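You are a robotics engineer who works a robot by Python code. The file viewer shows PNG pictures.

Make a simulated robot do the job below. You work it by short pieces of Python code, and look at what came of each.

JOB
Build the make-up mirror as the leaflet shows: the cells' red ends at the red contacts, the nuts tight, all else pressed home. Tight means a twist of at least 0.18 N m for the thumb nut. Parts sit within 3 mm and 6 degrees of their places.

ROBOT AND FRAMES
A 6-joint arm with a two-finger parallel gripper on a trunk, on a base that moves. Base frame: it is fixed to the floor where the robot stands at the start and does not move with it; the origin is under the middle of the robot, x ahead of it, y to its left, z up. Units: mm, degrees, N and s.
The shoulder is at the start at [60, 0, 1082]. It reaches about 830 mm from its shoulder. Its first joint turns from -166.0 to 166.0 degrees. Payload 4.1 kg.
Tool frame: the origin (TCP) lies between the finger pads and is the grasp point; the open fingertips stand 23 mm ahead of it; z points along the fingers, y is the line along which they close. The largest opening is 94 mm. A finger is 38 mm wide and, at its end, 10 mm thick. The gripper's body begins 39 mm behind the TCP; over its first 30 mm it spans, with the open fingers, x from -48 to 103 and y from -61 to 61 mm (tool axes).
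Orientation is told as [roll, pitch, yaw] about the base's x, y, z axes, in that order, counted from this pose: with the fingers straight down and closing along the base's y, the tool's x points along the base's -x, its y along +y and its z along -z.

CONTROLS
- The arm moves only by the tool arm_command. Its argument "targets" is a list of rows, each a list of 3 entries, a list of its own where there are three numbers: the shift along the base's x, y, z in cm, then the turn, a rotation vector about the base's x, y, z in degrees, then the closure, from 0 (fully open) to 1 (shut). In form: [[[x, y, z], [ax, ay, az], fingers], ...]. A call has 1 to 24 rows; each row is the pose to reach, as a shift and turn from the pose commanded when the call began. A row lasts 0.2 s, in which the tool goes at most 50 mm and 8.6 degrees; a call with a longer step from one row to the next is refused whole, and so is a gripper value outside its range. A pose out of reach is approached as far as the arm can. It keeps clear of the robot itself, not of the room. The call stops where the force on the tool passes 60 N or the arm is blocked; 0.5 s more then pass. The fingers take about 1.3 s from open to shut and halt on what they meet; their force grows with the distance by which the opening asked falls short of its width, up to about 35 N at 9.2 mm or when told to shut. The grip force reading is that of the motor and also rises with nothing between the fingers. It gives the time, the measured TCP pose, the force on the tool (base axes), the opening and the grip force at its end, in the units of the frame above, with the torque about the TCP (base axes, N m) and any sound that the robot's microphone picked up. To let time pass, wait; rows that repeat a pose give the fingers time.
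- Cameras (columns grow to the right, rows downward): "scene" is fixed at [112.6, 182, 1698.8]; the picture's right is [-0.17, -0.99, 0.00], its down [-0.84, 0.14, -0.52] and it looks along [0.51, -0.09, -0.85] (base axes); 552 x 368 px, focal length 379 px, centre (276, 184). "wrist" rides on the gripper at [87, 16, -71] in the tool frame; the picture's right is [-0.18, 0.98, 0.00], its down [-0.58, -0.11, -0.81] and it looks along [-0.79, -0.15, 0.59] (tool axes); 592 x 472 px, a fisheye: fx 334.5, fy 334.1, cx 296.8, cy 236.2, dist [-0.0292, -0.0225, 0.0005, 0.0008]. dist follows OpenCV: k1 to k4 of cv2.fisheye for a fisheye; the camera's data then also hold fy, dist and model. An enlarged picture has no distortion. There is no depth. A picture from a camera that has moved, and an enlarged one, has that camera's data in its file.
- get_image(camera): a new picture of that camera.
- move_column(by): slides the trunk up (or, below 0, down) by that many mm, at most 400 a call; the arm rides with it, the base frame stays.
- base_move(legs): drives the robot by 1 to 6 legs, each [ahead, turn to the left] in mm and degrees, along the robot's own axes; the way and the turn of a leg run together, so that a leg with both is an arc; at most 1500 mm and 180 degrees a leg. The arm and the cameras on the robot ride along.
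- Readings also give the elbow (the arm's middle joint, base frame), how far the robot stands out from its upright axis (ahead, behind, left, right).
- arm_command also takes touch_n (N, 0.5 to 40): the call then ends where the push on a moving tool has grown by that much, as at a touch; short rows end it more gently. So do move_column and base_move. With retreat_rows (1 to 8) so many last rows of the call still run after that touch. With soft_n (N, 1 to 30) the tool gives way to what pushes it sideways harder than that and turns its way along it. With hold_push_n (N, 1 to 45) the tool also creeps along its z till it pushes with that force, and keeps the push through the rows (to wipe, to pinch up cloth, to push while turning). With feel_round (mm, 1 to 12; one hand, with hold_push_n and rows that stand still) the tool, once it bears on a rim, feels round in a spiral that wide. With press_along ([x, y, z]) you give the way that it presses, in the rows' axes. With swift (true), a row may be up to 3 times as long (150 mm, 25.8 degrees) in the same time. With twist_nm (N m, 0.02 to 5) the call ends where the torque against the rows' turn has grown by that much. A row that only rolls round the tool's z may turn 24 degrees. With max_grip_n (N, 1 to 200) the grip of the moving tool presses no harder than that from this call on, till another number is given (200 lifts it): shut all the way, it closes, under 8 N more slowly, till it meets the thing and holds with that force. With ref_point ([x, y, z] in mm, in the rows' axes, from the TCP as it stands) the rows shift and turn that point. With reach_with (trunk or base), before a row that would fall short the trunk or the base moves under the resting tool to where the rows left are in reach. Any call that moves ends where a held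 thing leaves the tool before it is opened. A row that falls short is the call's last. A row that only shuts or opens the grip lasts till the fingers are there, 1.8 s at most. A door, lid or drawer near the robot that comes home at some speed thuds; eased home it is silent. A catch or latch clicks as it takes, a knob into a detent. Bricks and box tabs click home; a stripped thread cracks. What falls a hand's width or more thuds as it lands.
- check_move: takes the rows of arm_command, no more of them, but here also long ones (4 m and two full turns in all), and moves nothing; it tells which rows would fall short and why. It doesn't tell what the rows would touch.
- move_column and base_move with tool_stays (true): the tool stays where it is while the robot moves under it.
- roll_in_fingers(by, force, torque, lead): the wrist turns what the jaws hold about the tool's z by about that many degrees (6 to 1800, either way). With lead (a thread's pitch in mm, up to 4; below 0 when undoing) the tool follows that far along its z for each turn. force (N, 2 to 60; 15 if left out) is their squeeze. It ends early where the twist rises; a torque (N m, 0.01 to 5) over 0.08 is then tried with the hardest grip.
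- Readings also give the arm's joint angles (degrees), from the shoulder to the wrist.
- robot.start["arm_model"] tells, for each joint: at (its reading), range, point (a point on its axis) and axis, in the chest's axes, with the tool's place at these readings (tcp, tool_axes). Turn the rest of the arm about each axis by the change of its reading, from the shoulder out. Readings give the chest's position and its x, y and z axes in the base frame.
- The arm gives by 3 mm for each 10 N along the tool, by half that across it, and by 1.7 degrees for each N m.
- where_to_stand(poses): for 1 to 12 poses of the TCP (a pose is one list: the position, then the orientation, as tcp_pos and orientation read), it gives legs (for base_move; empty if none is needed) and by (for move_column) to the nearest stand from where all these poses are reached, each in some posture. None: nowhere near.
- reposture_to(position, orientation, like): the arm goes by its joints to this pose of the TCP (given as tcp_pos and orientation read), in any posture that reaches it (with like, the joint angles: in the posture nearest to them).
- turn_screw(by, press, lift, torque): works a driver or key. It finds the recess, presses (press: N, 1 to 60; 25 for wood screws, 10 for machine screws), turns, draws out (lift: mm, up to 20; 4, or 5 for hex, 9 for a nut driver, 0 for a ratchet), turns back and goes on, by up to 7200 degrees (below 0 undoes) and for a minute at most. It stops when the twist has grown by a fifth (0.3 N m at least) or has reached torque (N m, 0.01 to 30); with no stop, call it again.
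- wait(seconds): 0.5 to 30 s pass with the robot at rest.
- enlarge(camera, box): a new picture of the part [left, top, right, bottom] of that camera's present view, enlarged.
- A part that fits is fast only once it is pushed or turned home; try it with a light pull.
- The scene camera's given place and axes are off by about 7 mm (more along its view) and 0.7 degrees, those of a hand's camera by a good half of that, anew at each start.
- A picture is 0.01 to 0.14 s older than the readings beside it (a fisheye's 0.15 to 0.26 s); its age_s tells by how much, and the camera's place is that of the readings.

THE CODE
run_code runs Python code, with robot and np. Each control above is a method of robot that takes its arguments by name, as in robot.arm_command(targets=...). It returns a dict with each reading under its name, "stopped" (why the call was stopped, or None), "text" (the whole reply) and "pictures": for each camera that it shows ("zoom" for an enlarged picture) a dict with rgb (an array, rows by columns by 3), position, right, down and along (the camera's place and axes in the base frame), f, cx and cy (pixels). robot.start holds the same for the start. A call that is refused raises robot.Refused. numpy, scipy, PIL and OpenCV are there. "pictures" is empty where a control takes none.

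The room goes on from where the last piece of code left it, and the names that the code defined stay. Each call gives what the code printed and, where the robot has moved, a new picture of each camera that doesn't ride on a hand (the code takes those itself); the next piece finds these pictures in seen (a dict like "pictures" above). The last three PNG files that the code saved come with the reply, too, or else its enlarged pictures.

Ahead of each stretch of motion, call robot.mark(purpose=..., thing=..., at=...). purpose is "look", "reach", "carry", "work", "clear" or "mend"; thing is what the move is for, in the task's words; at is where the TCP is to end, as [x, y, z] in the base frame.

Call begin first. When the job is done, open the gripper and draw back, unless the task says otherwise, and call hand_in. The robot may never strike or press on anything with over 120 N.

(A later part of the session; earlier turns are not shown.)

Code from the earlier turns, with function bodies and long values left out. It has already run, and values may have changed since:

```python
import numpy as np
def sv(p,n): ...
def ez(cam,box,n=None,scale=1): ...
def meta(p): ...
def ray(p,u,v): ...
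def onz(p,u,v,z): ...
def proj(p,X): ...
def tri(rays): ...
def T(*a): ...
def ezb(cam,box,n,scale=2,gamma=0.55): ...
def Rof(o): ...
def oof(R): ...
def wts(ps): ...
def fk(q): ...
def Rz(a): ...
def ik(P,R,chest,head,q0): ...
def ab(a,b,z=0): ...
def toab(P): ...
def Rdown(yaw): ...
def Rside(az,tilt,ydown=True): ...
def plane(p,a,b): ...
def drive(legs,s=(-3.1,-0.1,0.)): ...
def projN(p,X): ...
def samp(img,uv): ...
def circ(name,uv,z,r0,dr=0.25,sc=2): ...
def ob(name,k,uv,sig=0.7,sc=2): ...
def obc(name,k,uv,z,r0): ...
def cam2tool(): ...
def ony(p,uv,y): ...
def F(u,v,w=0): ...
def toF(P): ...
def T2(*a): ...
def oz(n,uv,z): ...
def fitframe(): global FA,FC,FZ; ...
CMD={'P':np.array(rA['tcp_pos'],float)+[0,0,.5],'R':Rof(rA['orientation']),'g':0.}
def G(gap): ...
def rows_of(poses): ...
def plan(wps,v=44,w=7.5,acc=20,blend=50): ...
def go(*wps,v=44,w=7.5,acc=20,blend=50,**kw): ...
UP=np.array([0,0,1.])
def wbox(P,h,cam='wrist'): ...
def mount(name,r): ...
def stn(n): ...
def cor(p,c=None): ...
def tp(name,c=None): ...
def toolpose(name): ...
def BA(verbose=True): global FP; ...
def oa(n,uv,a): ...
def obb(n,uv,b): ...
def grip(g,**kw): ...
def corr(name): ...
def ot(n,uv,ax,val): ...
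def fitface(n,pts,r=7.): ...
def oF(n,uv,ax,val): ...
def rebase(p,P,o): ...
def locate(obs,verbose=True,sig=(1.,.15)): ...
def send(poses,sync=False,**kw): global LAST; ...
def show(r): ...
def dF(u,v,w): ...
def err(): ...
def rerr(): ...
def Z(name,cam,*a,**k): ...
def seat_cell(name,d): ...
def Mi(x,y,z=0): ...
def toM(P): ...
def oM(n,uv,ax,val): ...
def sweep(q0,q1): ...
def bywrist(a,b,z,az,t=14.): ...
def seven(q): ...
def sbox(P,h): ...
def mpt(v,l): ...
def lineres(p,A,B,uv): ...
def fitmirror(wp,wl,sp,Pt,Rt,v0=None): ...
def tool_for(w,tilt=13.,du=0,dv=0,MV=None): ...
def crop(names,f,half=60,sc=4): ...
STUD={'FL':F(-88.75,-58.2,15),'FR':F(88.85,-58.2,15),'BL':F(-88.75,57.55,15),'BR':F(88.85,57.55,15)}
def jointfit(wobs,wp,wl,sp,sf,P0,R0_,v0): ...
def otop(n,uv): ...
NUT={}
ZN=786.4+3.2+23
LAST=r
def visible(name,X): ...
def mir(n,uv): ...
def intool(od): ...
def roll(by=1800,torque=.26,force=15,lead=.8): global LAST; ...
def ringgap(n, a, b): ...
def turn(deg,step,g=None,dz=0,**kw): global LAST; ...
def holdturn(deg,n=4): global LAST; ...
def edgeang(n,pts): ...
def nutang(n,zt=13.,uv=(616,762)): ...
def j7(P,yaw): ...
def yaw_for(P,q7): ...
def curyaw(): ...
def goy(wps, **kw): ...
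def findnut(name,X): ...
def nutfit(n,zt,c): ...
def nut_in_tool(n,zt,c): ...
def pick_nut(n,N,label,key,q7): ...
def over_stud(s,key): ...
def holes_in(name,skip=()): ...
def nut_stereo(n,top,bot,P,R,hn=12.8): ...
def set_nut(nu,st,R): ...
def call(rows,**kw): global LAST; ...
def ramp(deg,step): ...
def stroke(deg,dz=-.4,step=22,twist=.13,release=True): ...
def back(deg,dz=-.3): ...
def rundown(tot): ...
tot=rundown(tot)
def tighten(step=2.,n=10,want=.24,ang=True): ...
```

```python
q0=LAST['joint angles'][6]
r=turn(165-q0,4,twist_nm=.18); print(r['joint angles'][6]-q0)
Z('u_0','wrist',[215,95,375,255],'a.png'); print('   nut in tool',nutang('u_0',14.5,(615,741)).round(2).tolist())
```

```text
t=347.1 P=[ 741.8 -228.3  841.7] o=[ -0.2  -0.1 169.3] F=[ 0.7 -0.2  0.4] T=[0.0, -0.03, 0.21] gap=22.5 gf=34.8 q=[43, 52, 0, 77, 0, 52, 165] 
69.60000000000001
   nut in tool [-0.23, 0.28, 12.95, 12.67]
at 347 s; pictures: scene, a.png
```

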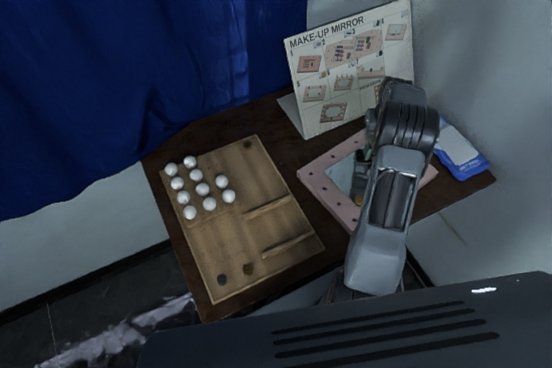

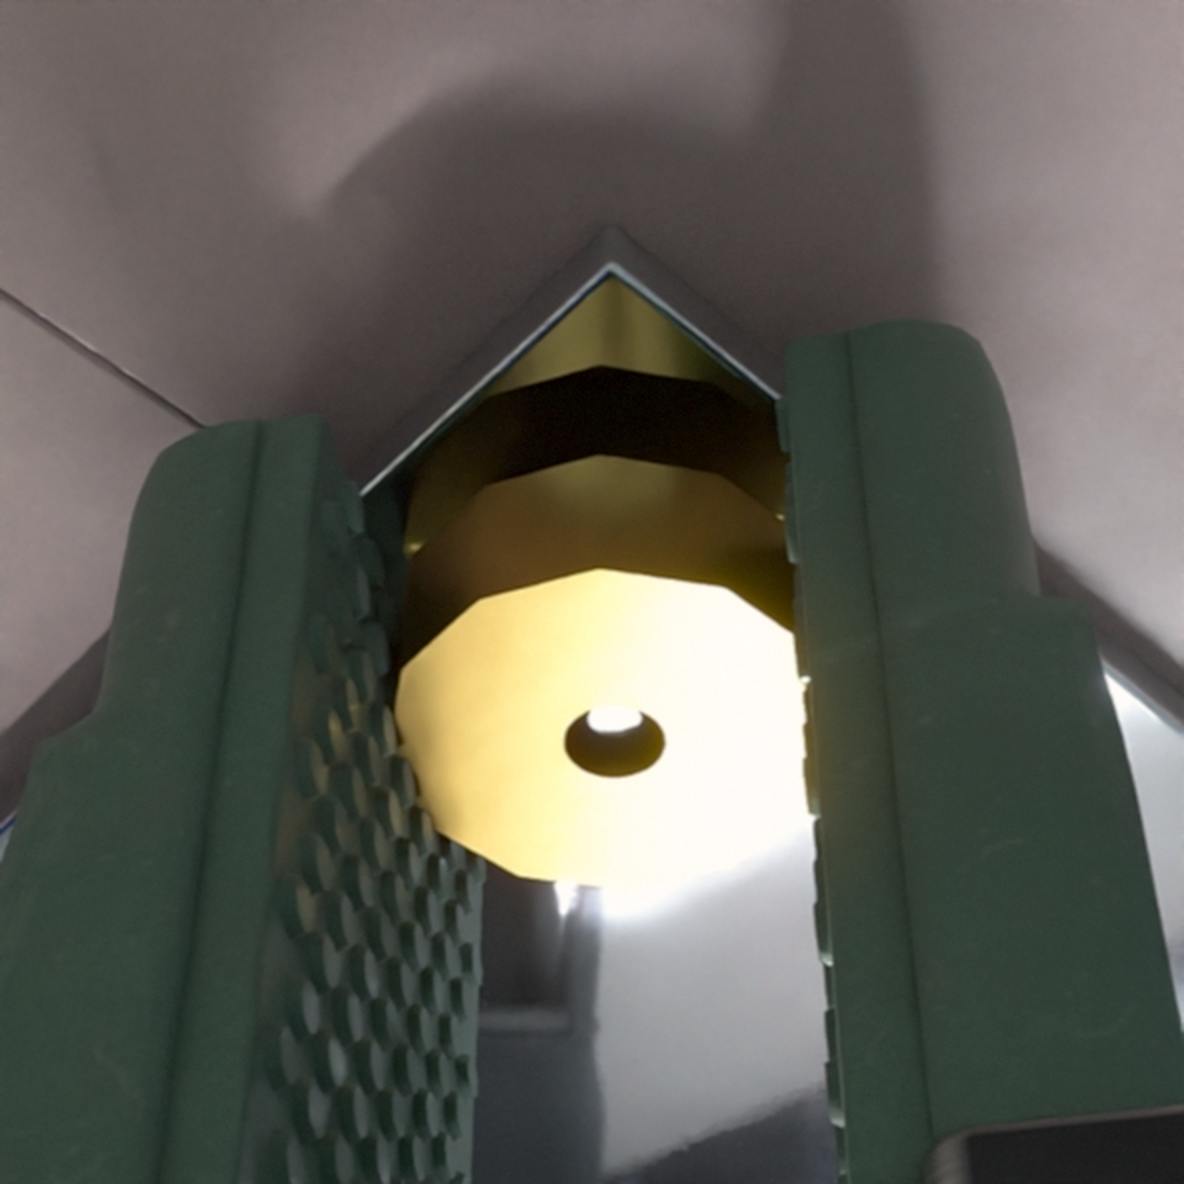

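```python
back(120,dz=-.1)
q0=LAST['joint angles'][6]
r=turn(110,5,twist_nm=.28); print(r['joint angles'][6]-q0)
if r['stopped']: CMD['R']=Rof(r['orientation']); CMD['P']=np.array(r['tcp_pos'],float)
Z('u_0','wrist',[215,95,375,255],'a.png'); print('   nut in tool',nutang('u_0',14.5,(615,741)).round(2).tolist())
```

```text
t=350.6 P=[ 741.6 -226.4  841.4] o=[  0.   -0.2 -70.8] F=[0.7 0.7 0. ] T=[0.01, 0.0, 0.01] gap=24.4 gf=34.3 q=[43, 51, 0, 77, 0, 51, 45] ['mean force: [0.05, -0.08, -0.15]']
t=351.7 P=[ 741.6 -226.5  841.4] o=[  0.   -0.2 -79.3] F=[-0.3  0.1 -0.2] T=[-0.01, -0.06, -0.08] gap=24.4 gf=34.7 q=[43, 51, 0, 77, 0, 51, 54] ['stopped in row 3: the torque grew by the amount asked; the commanded pose is now the measured one']
8.5
   nut in tool [0.17, -0.17, 22.84, 12.34]
at 352 s; pictures: scene, a.png
```

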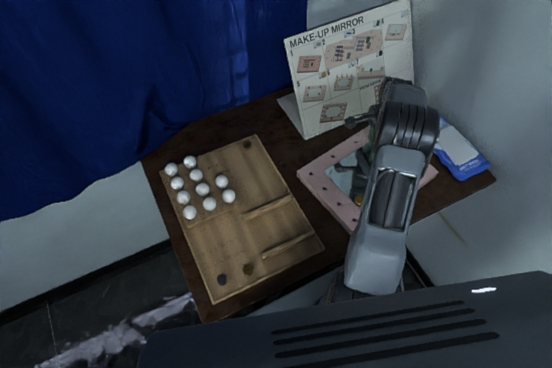

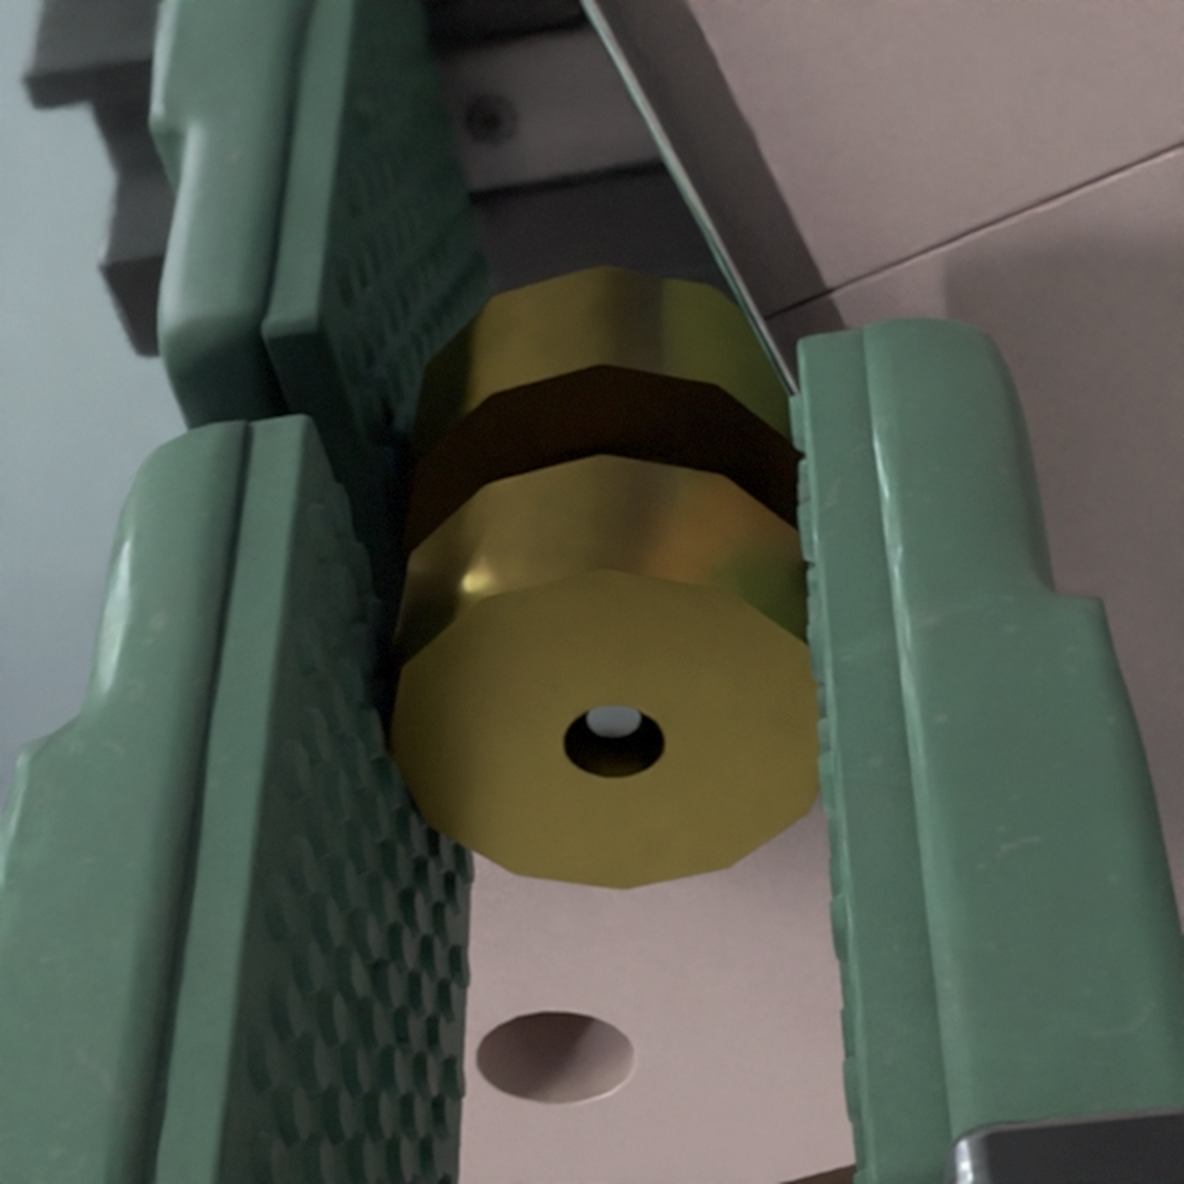

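```python
q0=LAST['joint angles'][6]
r=turn(40,4,twist_nm=.46); print(r['joint angles'][6]-q0)
if r['stopped']: CMD['R']=Rof(r['orientation']); CMD['P']=np.array(r['tcp_pos'],float)
Z('u_0','wrist',[215,95,375,255],'a.png'); print('   nut in tool',nutang('u_0',14.5,(615,741)).round(2).tolist())
```

```text
t=354.9 P=[ 741.6 -226.1  841.4] o=[  -0.1   -0.1 -119.1] F=[ 0.1 -1.   0.8] T=[0.05, -0.03, 0.16] gap=22.9 gf=35.1 q=[43, 52, 0, 77, 0, 52, 94] 
39.8
   nut in tool [-0.36, -0.16, 24.34, 12.32]
at 355 s; pictures: scene, a.png
```

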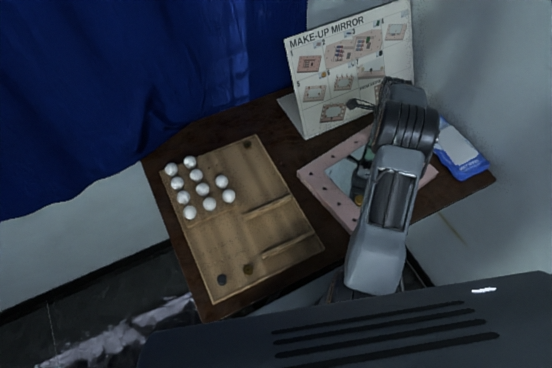

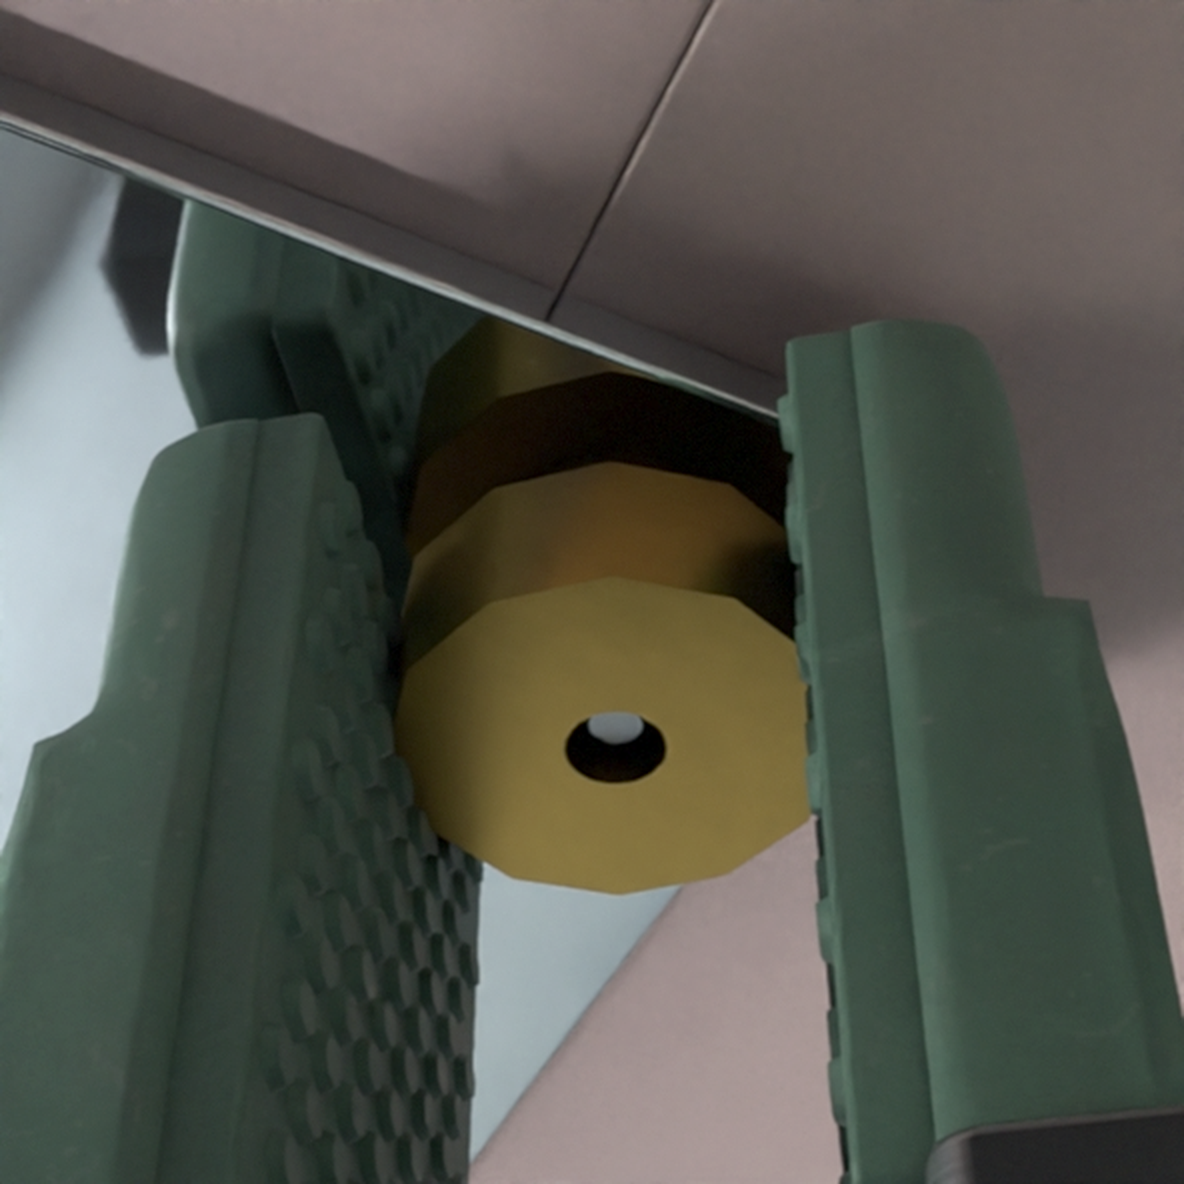

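```python
import inspect
print(NUT, STUD, ZN)
Z('n2z_0','wrist',[215,95,375,255],'a.png'); print(nutang('n2z_0'))
Z('sc_0','scene',[0,0,552,368],'b.png')
```

```text
{'1': array([426.3, 197.4, 798.5]), '2': array([538.5, 266.6, 798.5]), '3': array([707.5, 162.7, 798.5]), '4': array([811.2, 148. , 798.5])} {'FL': array([ 557.9, -121.1,  825.4]), 'FR': array([ 638. , -279.6,  825.4]), 'BL': array([661.2, -68.9, 825.4]), 'BR': array([ 741.3, -227.4,  825.4])} 812.6
[ 1.2  0.1 24.3 12.1]
at 355 s; pictures: a.png, b.png
```

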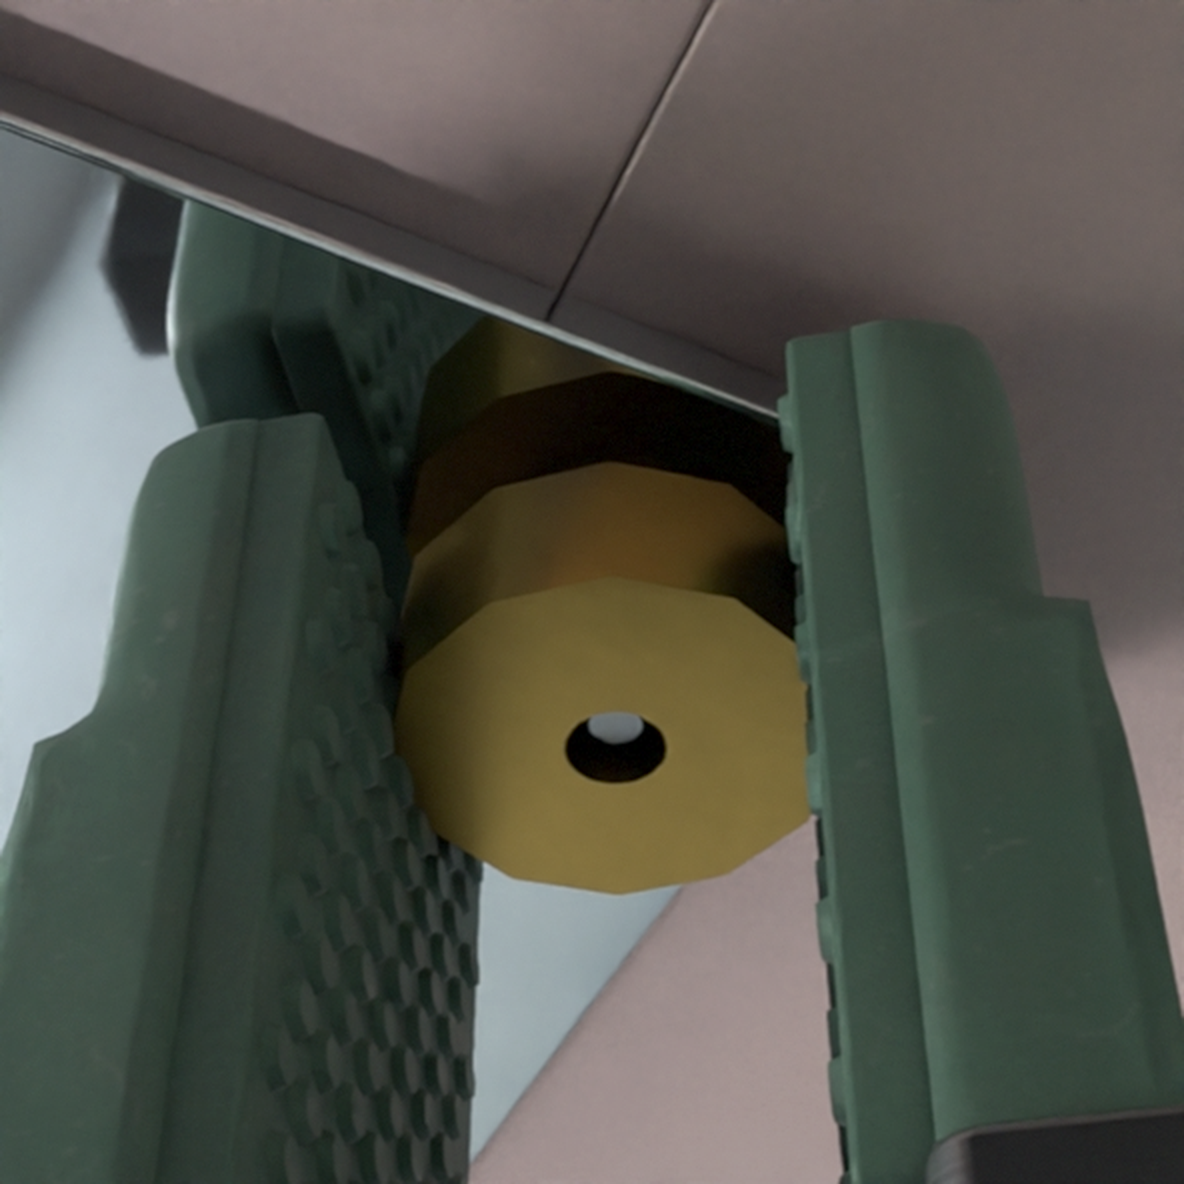

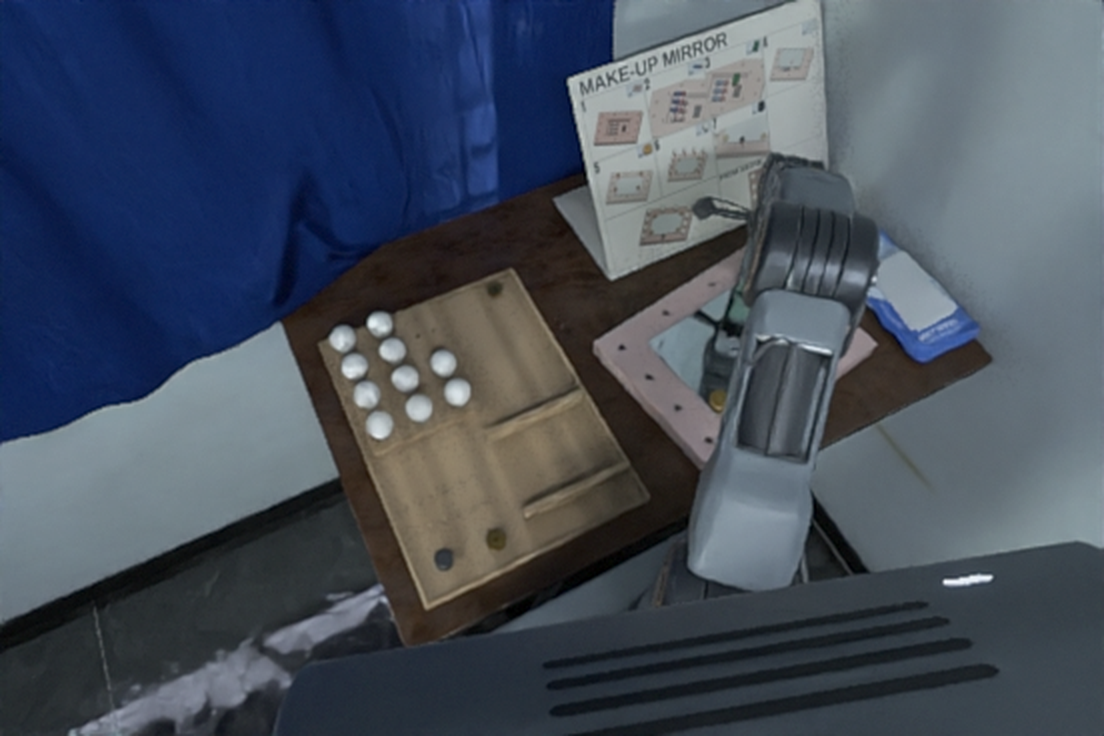

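```python
robot.mark(purpose="work",thing="thumb nut 2",at=CMD['P'].tolist())
rows=[[[0,0,0],[0,0,-a],1.] for a in (3,6,9,12,15,15,15)]
r=call(rows,twist_nm=0.4); CMD['R']=Rz(-15)@CMD['R']
Z('n2y_0','wrist',[215,95,375,255],'a.png'); print(nutang('n2y_0'))
```

```text
t=357.1 P=[ 741.6 -226.1  841.4] o=[  -0.1   -0.3 -133.9] F=[-0.4  1.   1.2] T=[-0.02, -0.05, 0.18] gap=22.9 gf=35.2 q=[43, 52, 0, 77, 0, 52, 108] ['mean force: [-0.36, 0.23, 0.23]']
[ 1.2  0.1 21.3 12.1]
at 357 s; pictures: scene, a.png
```

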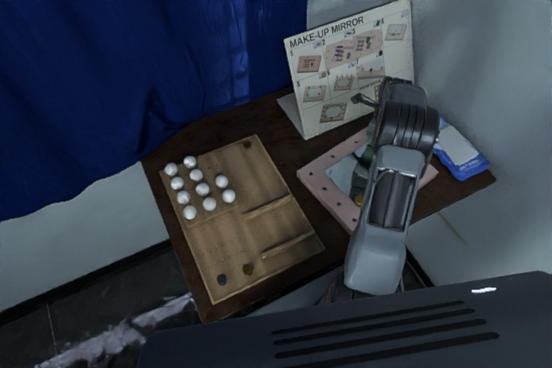

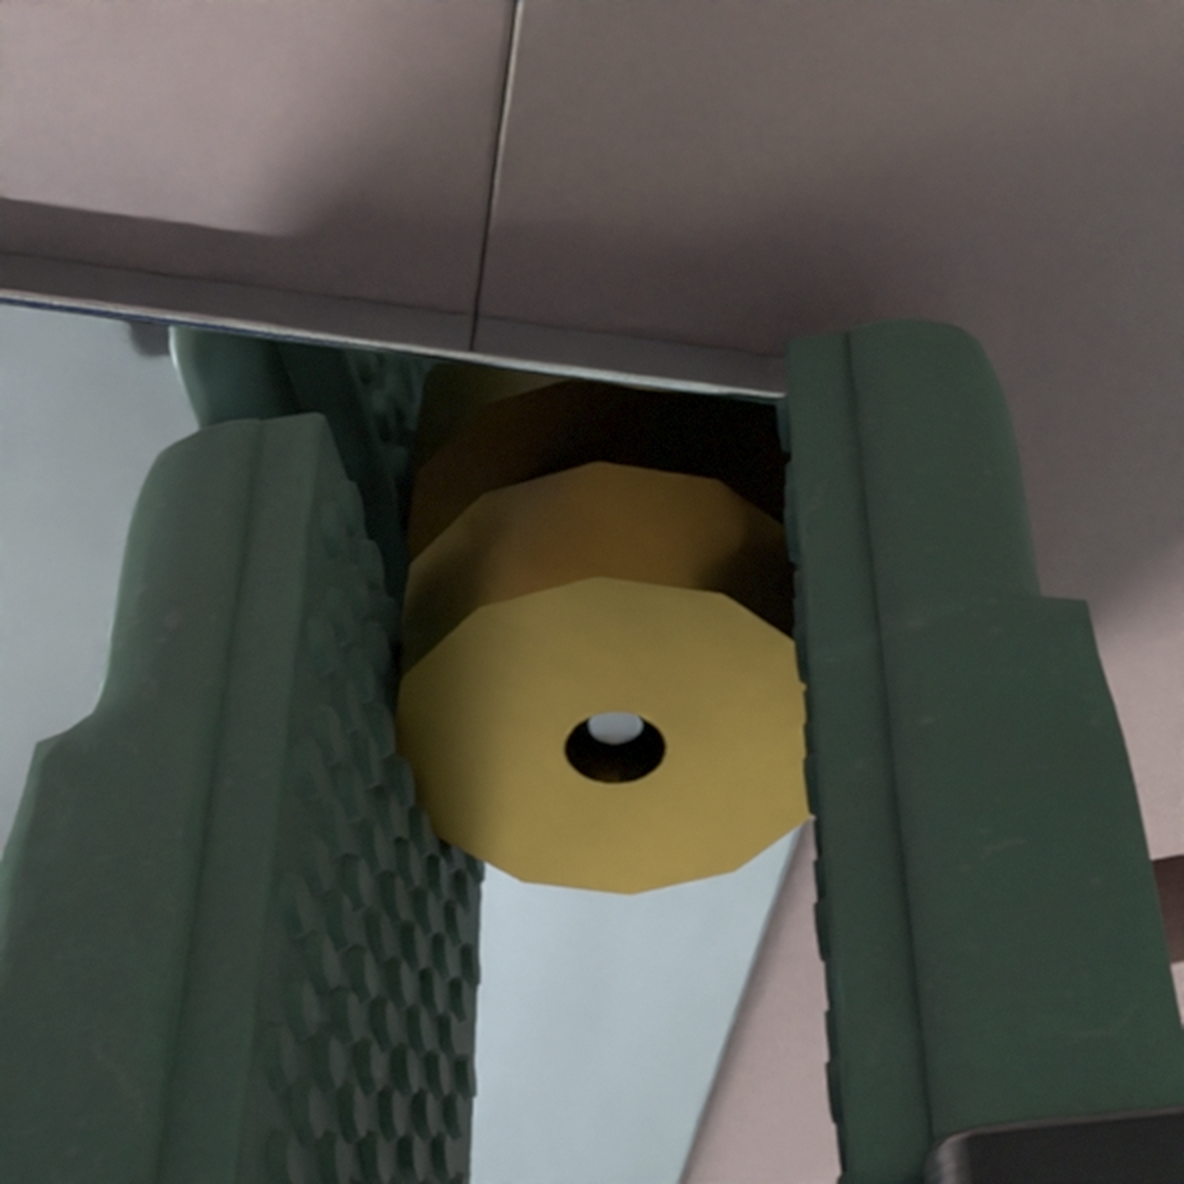

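```python
r=turn(48,4,twist_nm=0.14)
print(r['stopped'])
Z('n2x_0','wrist',[215,95,375,255],'a.png'); print(nutang('n2x_0'))
e=robot.get_image(camera='wrist'); print([k for k in e.keys()])
```

```text
t=357.9 P=[ 741.6 -226.2  841.3] o=[  -0.1   -0.2 -135.7] F=[ 0.6 -0.1 -0.2] T=[-0.01, 0.0, -0.16] gap=22.9 gf=35.6 q=[43, 52, 0, 77, 0, 52, 110] ['stopped in row 2: the torque grew by the amount asked; the commanded pose is now the measured one']
stopped in row 2: the torque grew by the amount asked; the commanded pose is now the measured one
[ 1.3  0.1 22.9 12.1]
['stopped', 'text', 'taken', 'pictures']
at 358 s; pictures: scene, a.png
```

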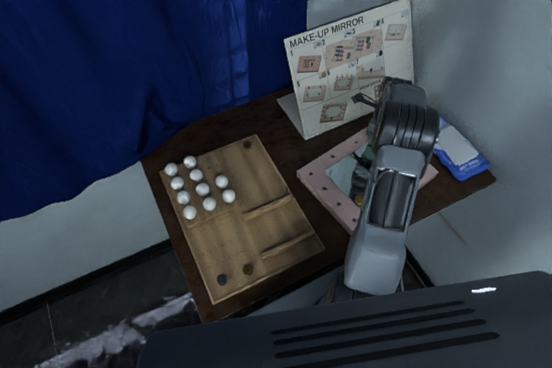

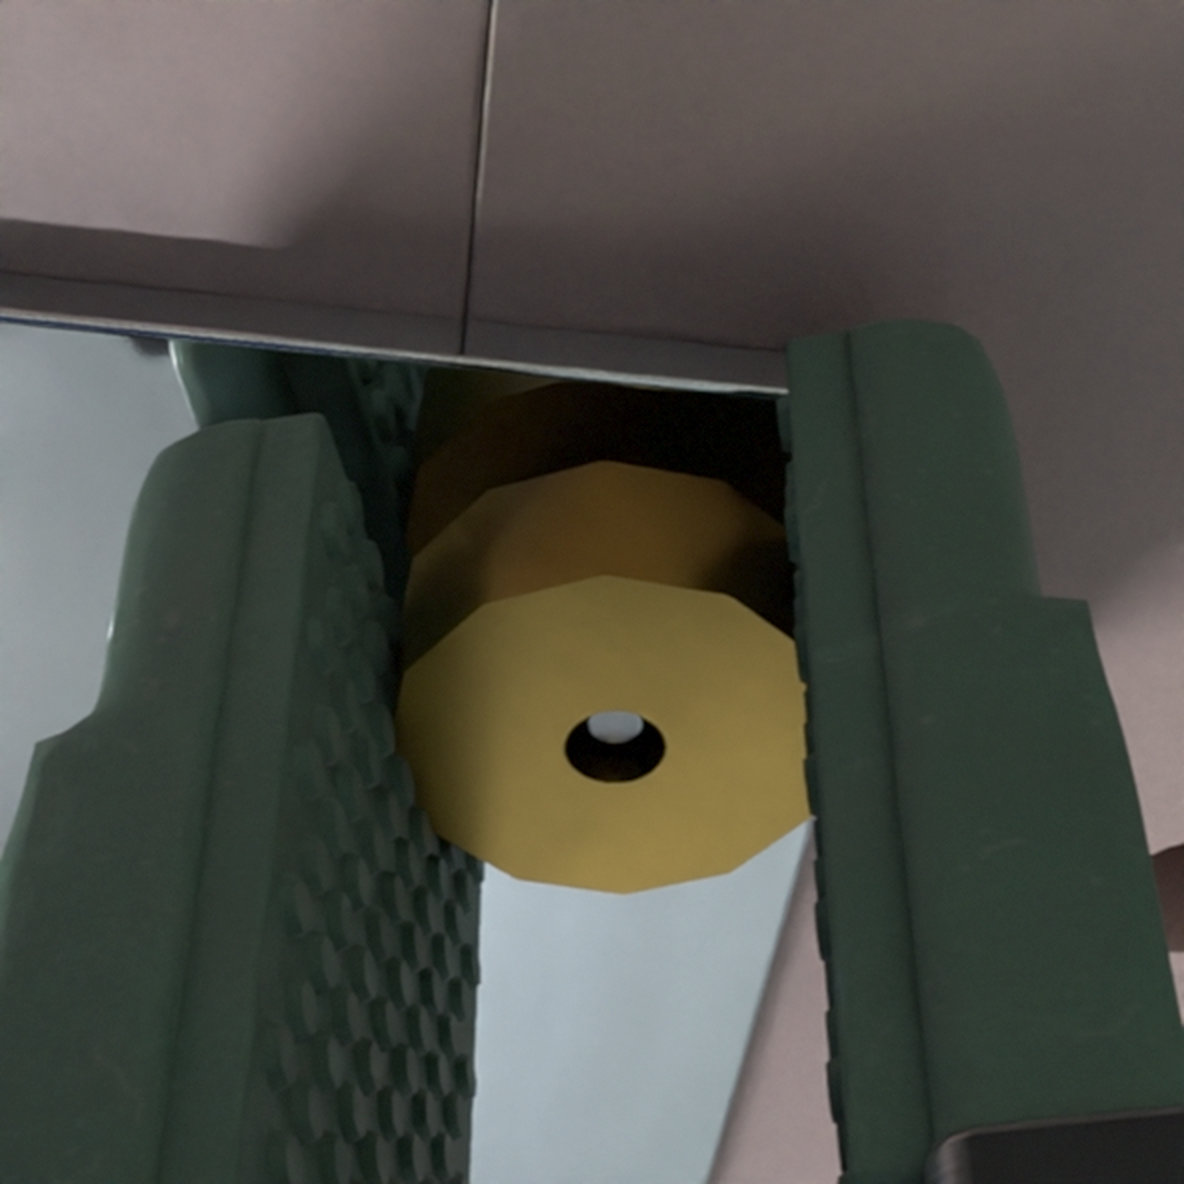

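```python
rows=[[[0,0,0],[0,0,-a],1.] for a in list(np.arange(4,49,4.))+[50,50]]
r=call(rows,twist_nm=0.62)
if r['stopped']: CMD['R']=Rof(r['orientation'])
else: CMD['R']=Rz(-50)@CMD['R']
Z('n2w_0','wrist',[215,95,375,255],'a.png'); print(nutang('n2w_0'))
```

```text
t=361.6 P=[ 741.8 -226.2  841.3] o=[  0.   -0.1 175.5] F=[ 0.7 -0.3  0.7] T=[-0.02, -0.01, 0.39] gap=23.0 gf=35.1 q=[43, 52, 0, 77, 0, 52, 159] 
[ 1.   0.1 19.8 12.2]
at 362 s; pictures: scene, a.png
```

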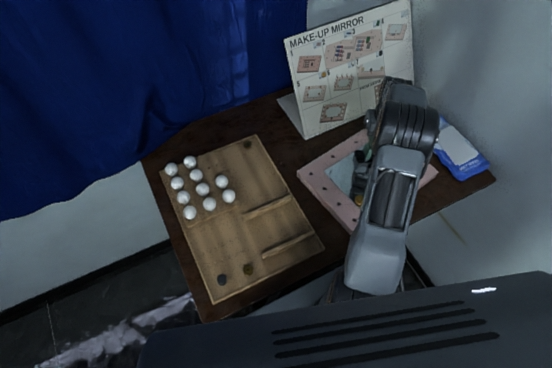

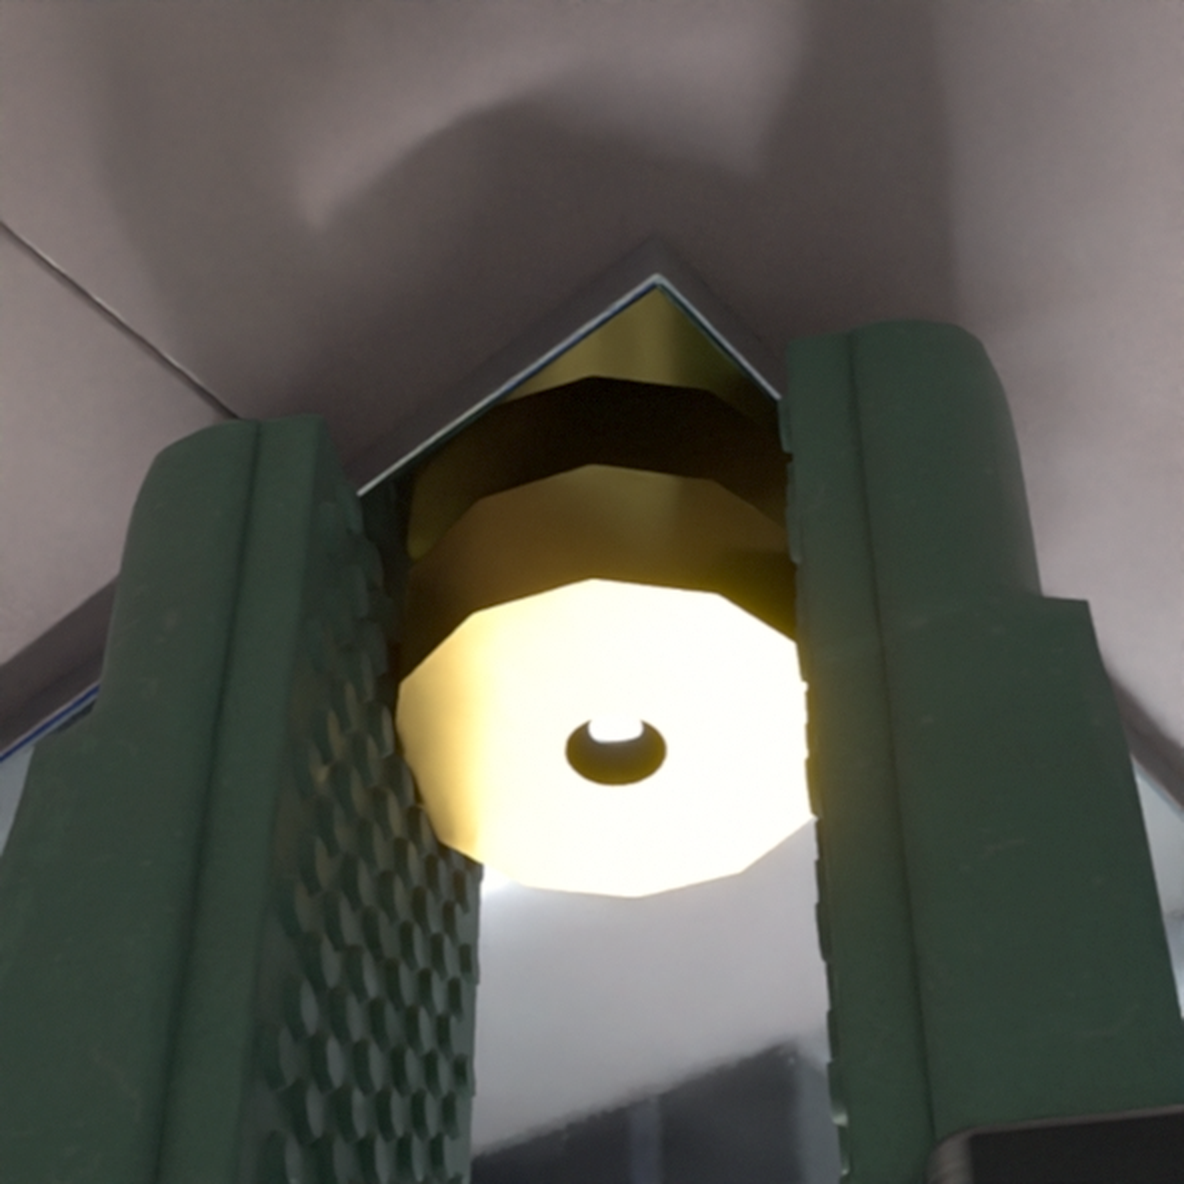

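```python
N=NUT['1']; H=np.r_[N[:2],ZN+17]
robot.mark(purpose="clear",thing="thumb nut 2",at=(CMD['P']+45*UP).tolist())
grip(G(36))
robot.mark(purpose="reach",thing="thumb nut 3",at=np.r_[N[:2],ZN].tolist())
p=CMD['P'].copy(); print(curyaw())
goy([(p+55*UP,None,None),(H+60*UP,-65,None),(H,None,None)],w=8.2,blend=45)
Z('n3_0','wrist',[215,80,385,250],'a.png'); Z('n3_1','wrist',[60,0,540,280],'b.png')
```

```text
t=362.4 P=[ 741.8 -226.3  841.2] o=[  0.   -0.2 174.8] F=[ 0.  -0.9  0.1] T=[0.02, -0.02, 0.01] gap=36.0 gf=0.0 q=[43, 52, 0, 77, 0, 52, 160] ['mean force: [-0.07, 0.15, 0.16]']
-185.7
t=366.7 P=[424.7 197.  829.8] o=[ -0.3  -0.1 -64.6] F=[-0.1 -0.4 -0.4] T=[0.02, -0.01, 0.02] gap=36.0 gf=0.1 q=[-28, 18, 0, 146, 0, 17, 110]
at 367 s; pictures: scene, a.png, b.png
```

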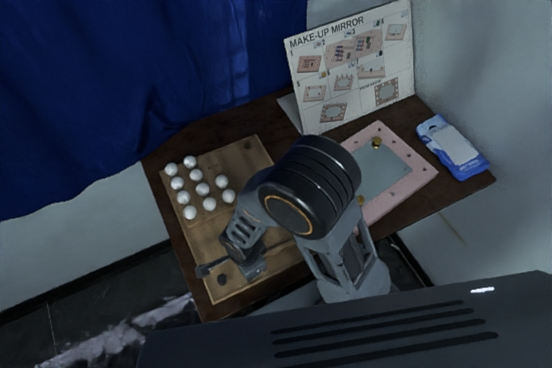

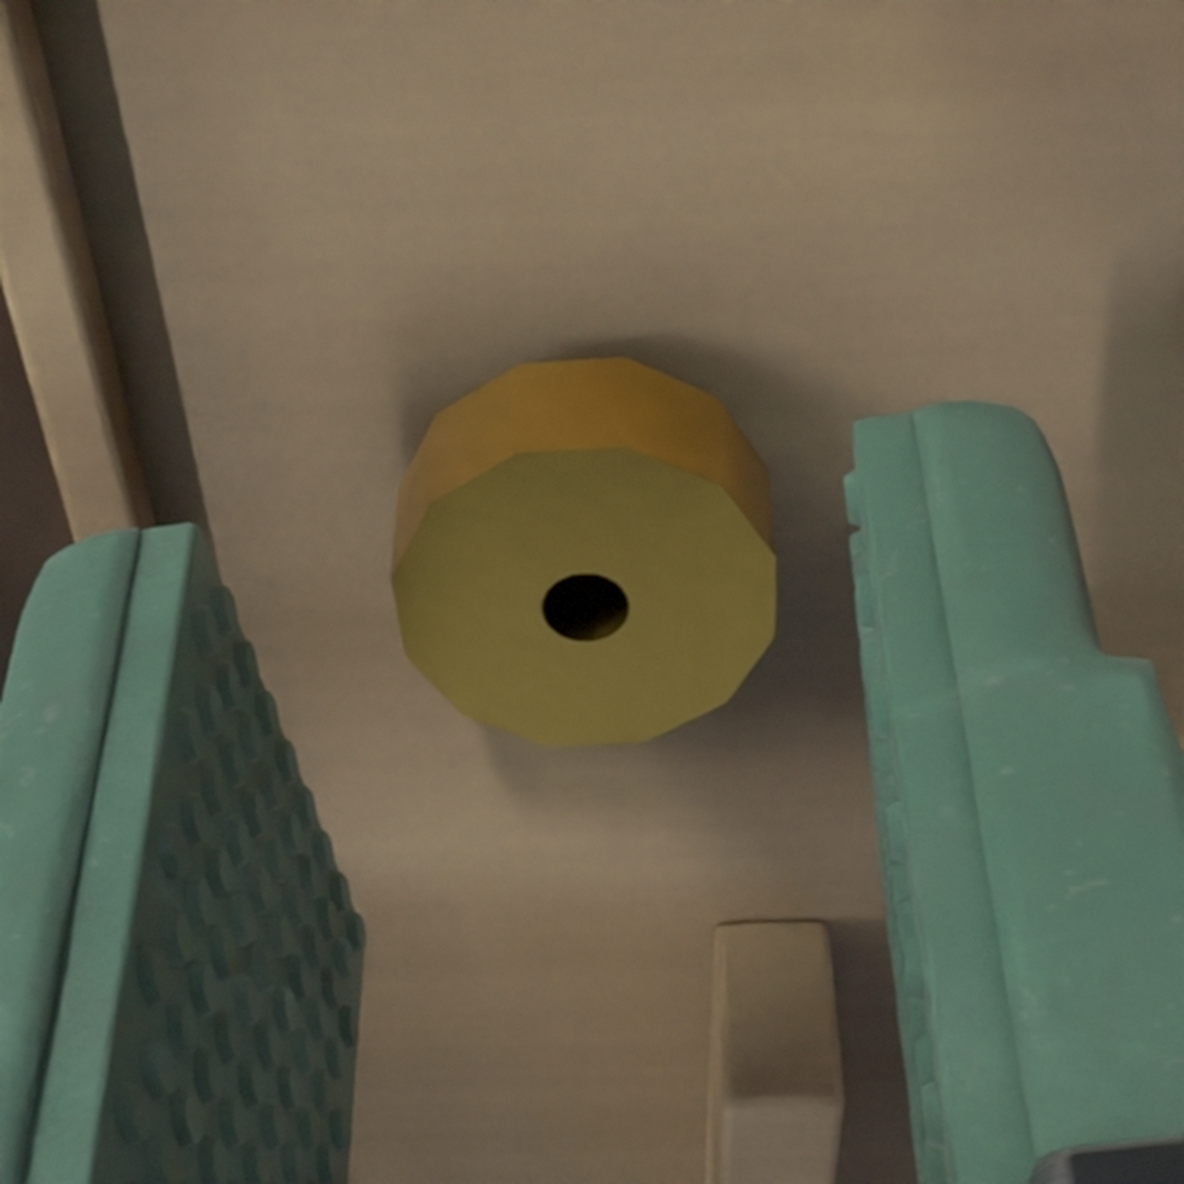

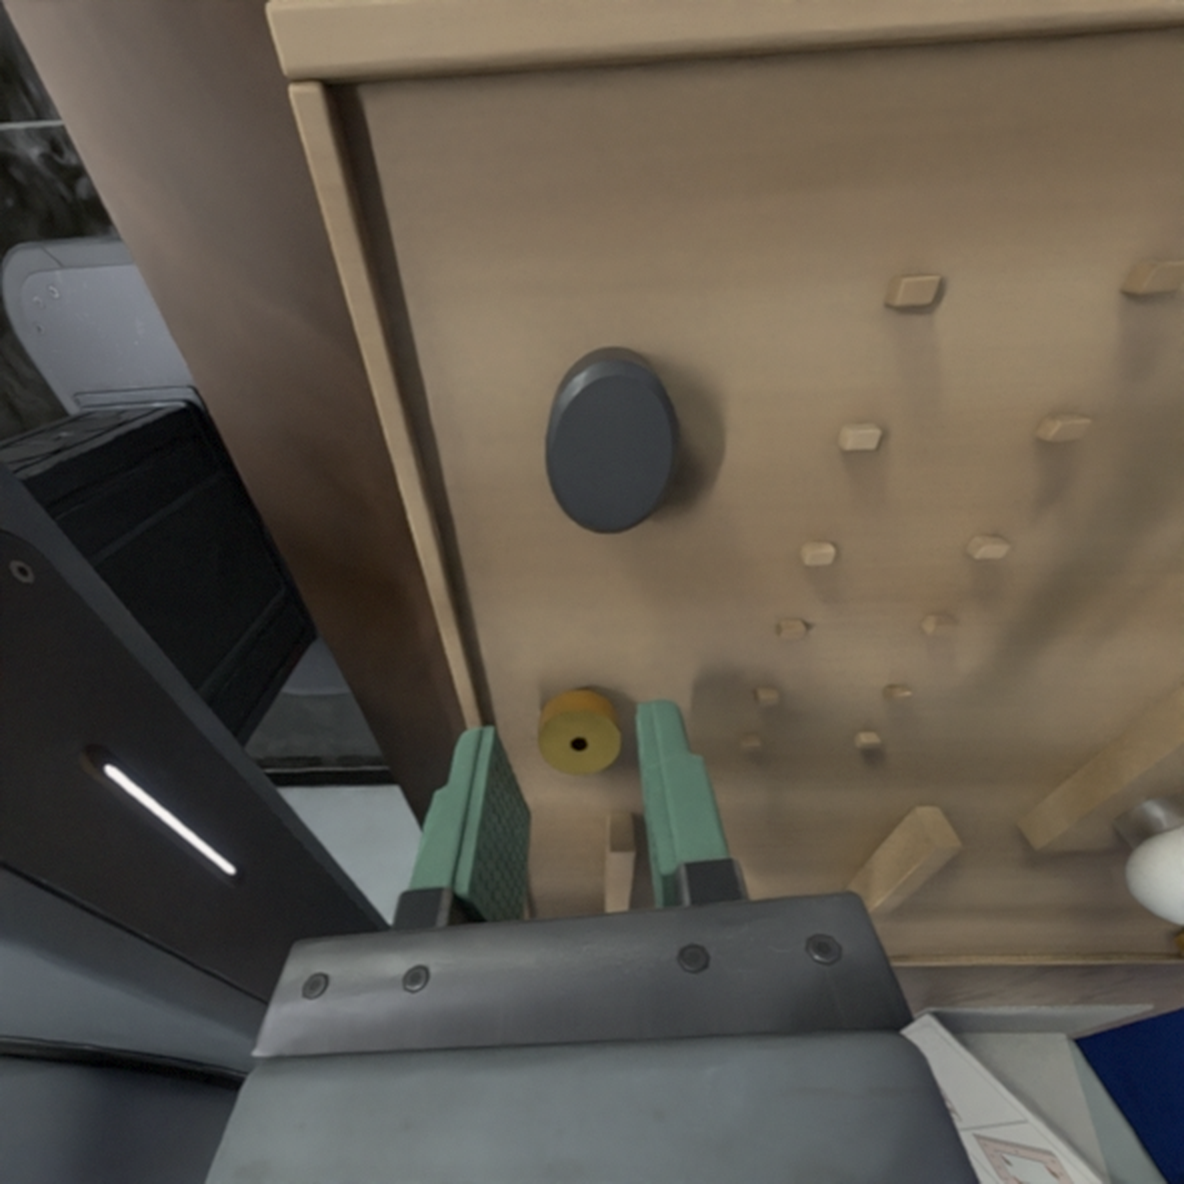

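```python
P,R=toolpose('n3_0')
for uv in [(45,0),(100,280),(148,515)]:
    X=oz('n3_0',uv,793); print('rim',(R.T@(X-P)).round(1),toab(X).round(1))
c,X,rr=findnut('n3_0',NUT['1']); print((R.T@(X-P)).round(1),rr,toab(X))
Z('n3_2','wrist',[255,10,365,120],'a.png'); Z('n3_3','wrist',[480,130,592,260],'b.png')
```

```text
rim [ 42.  -20.8  37.1] [438.5 100.1 793. ]
rim [ 26.  -23.8  37.1] [437.8  83.9 793. ]
rim [  9.3 -26.9  37.2] [437.1  66.9 793. ]
[ 1.1  0.7 31.5] 2.815071003356741 [465.6  62.7 798.5]
at 367 s; pictures: a.png, b.png
```

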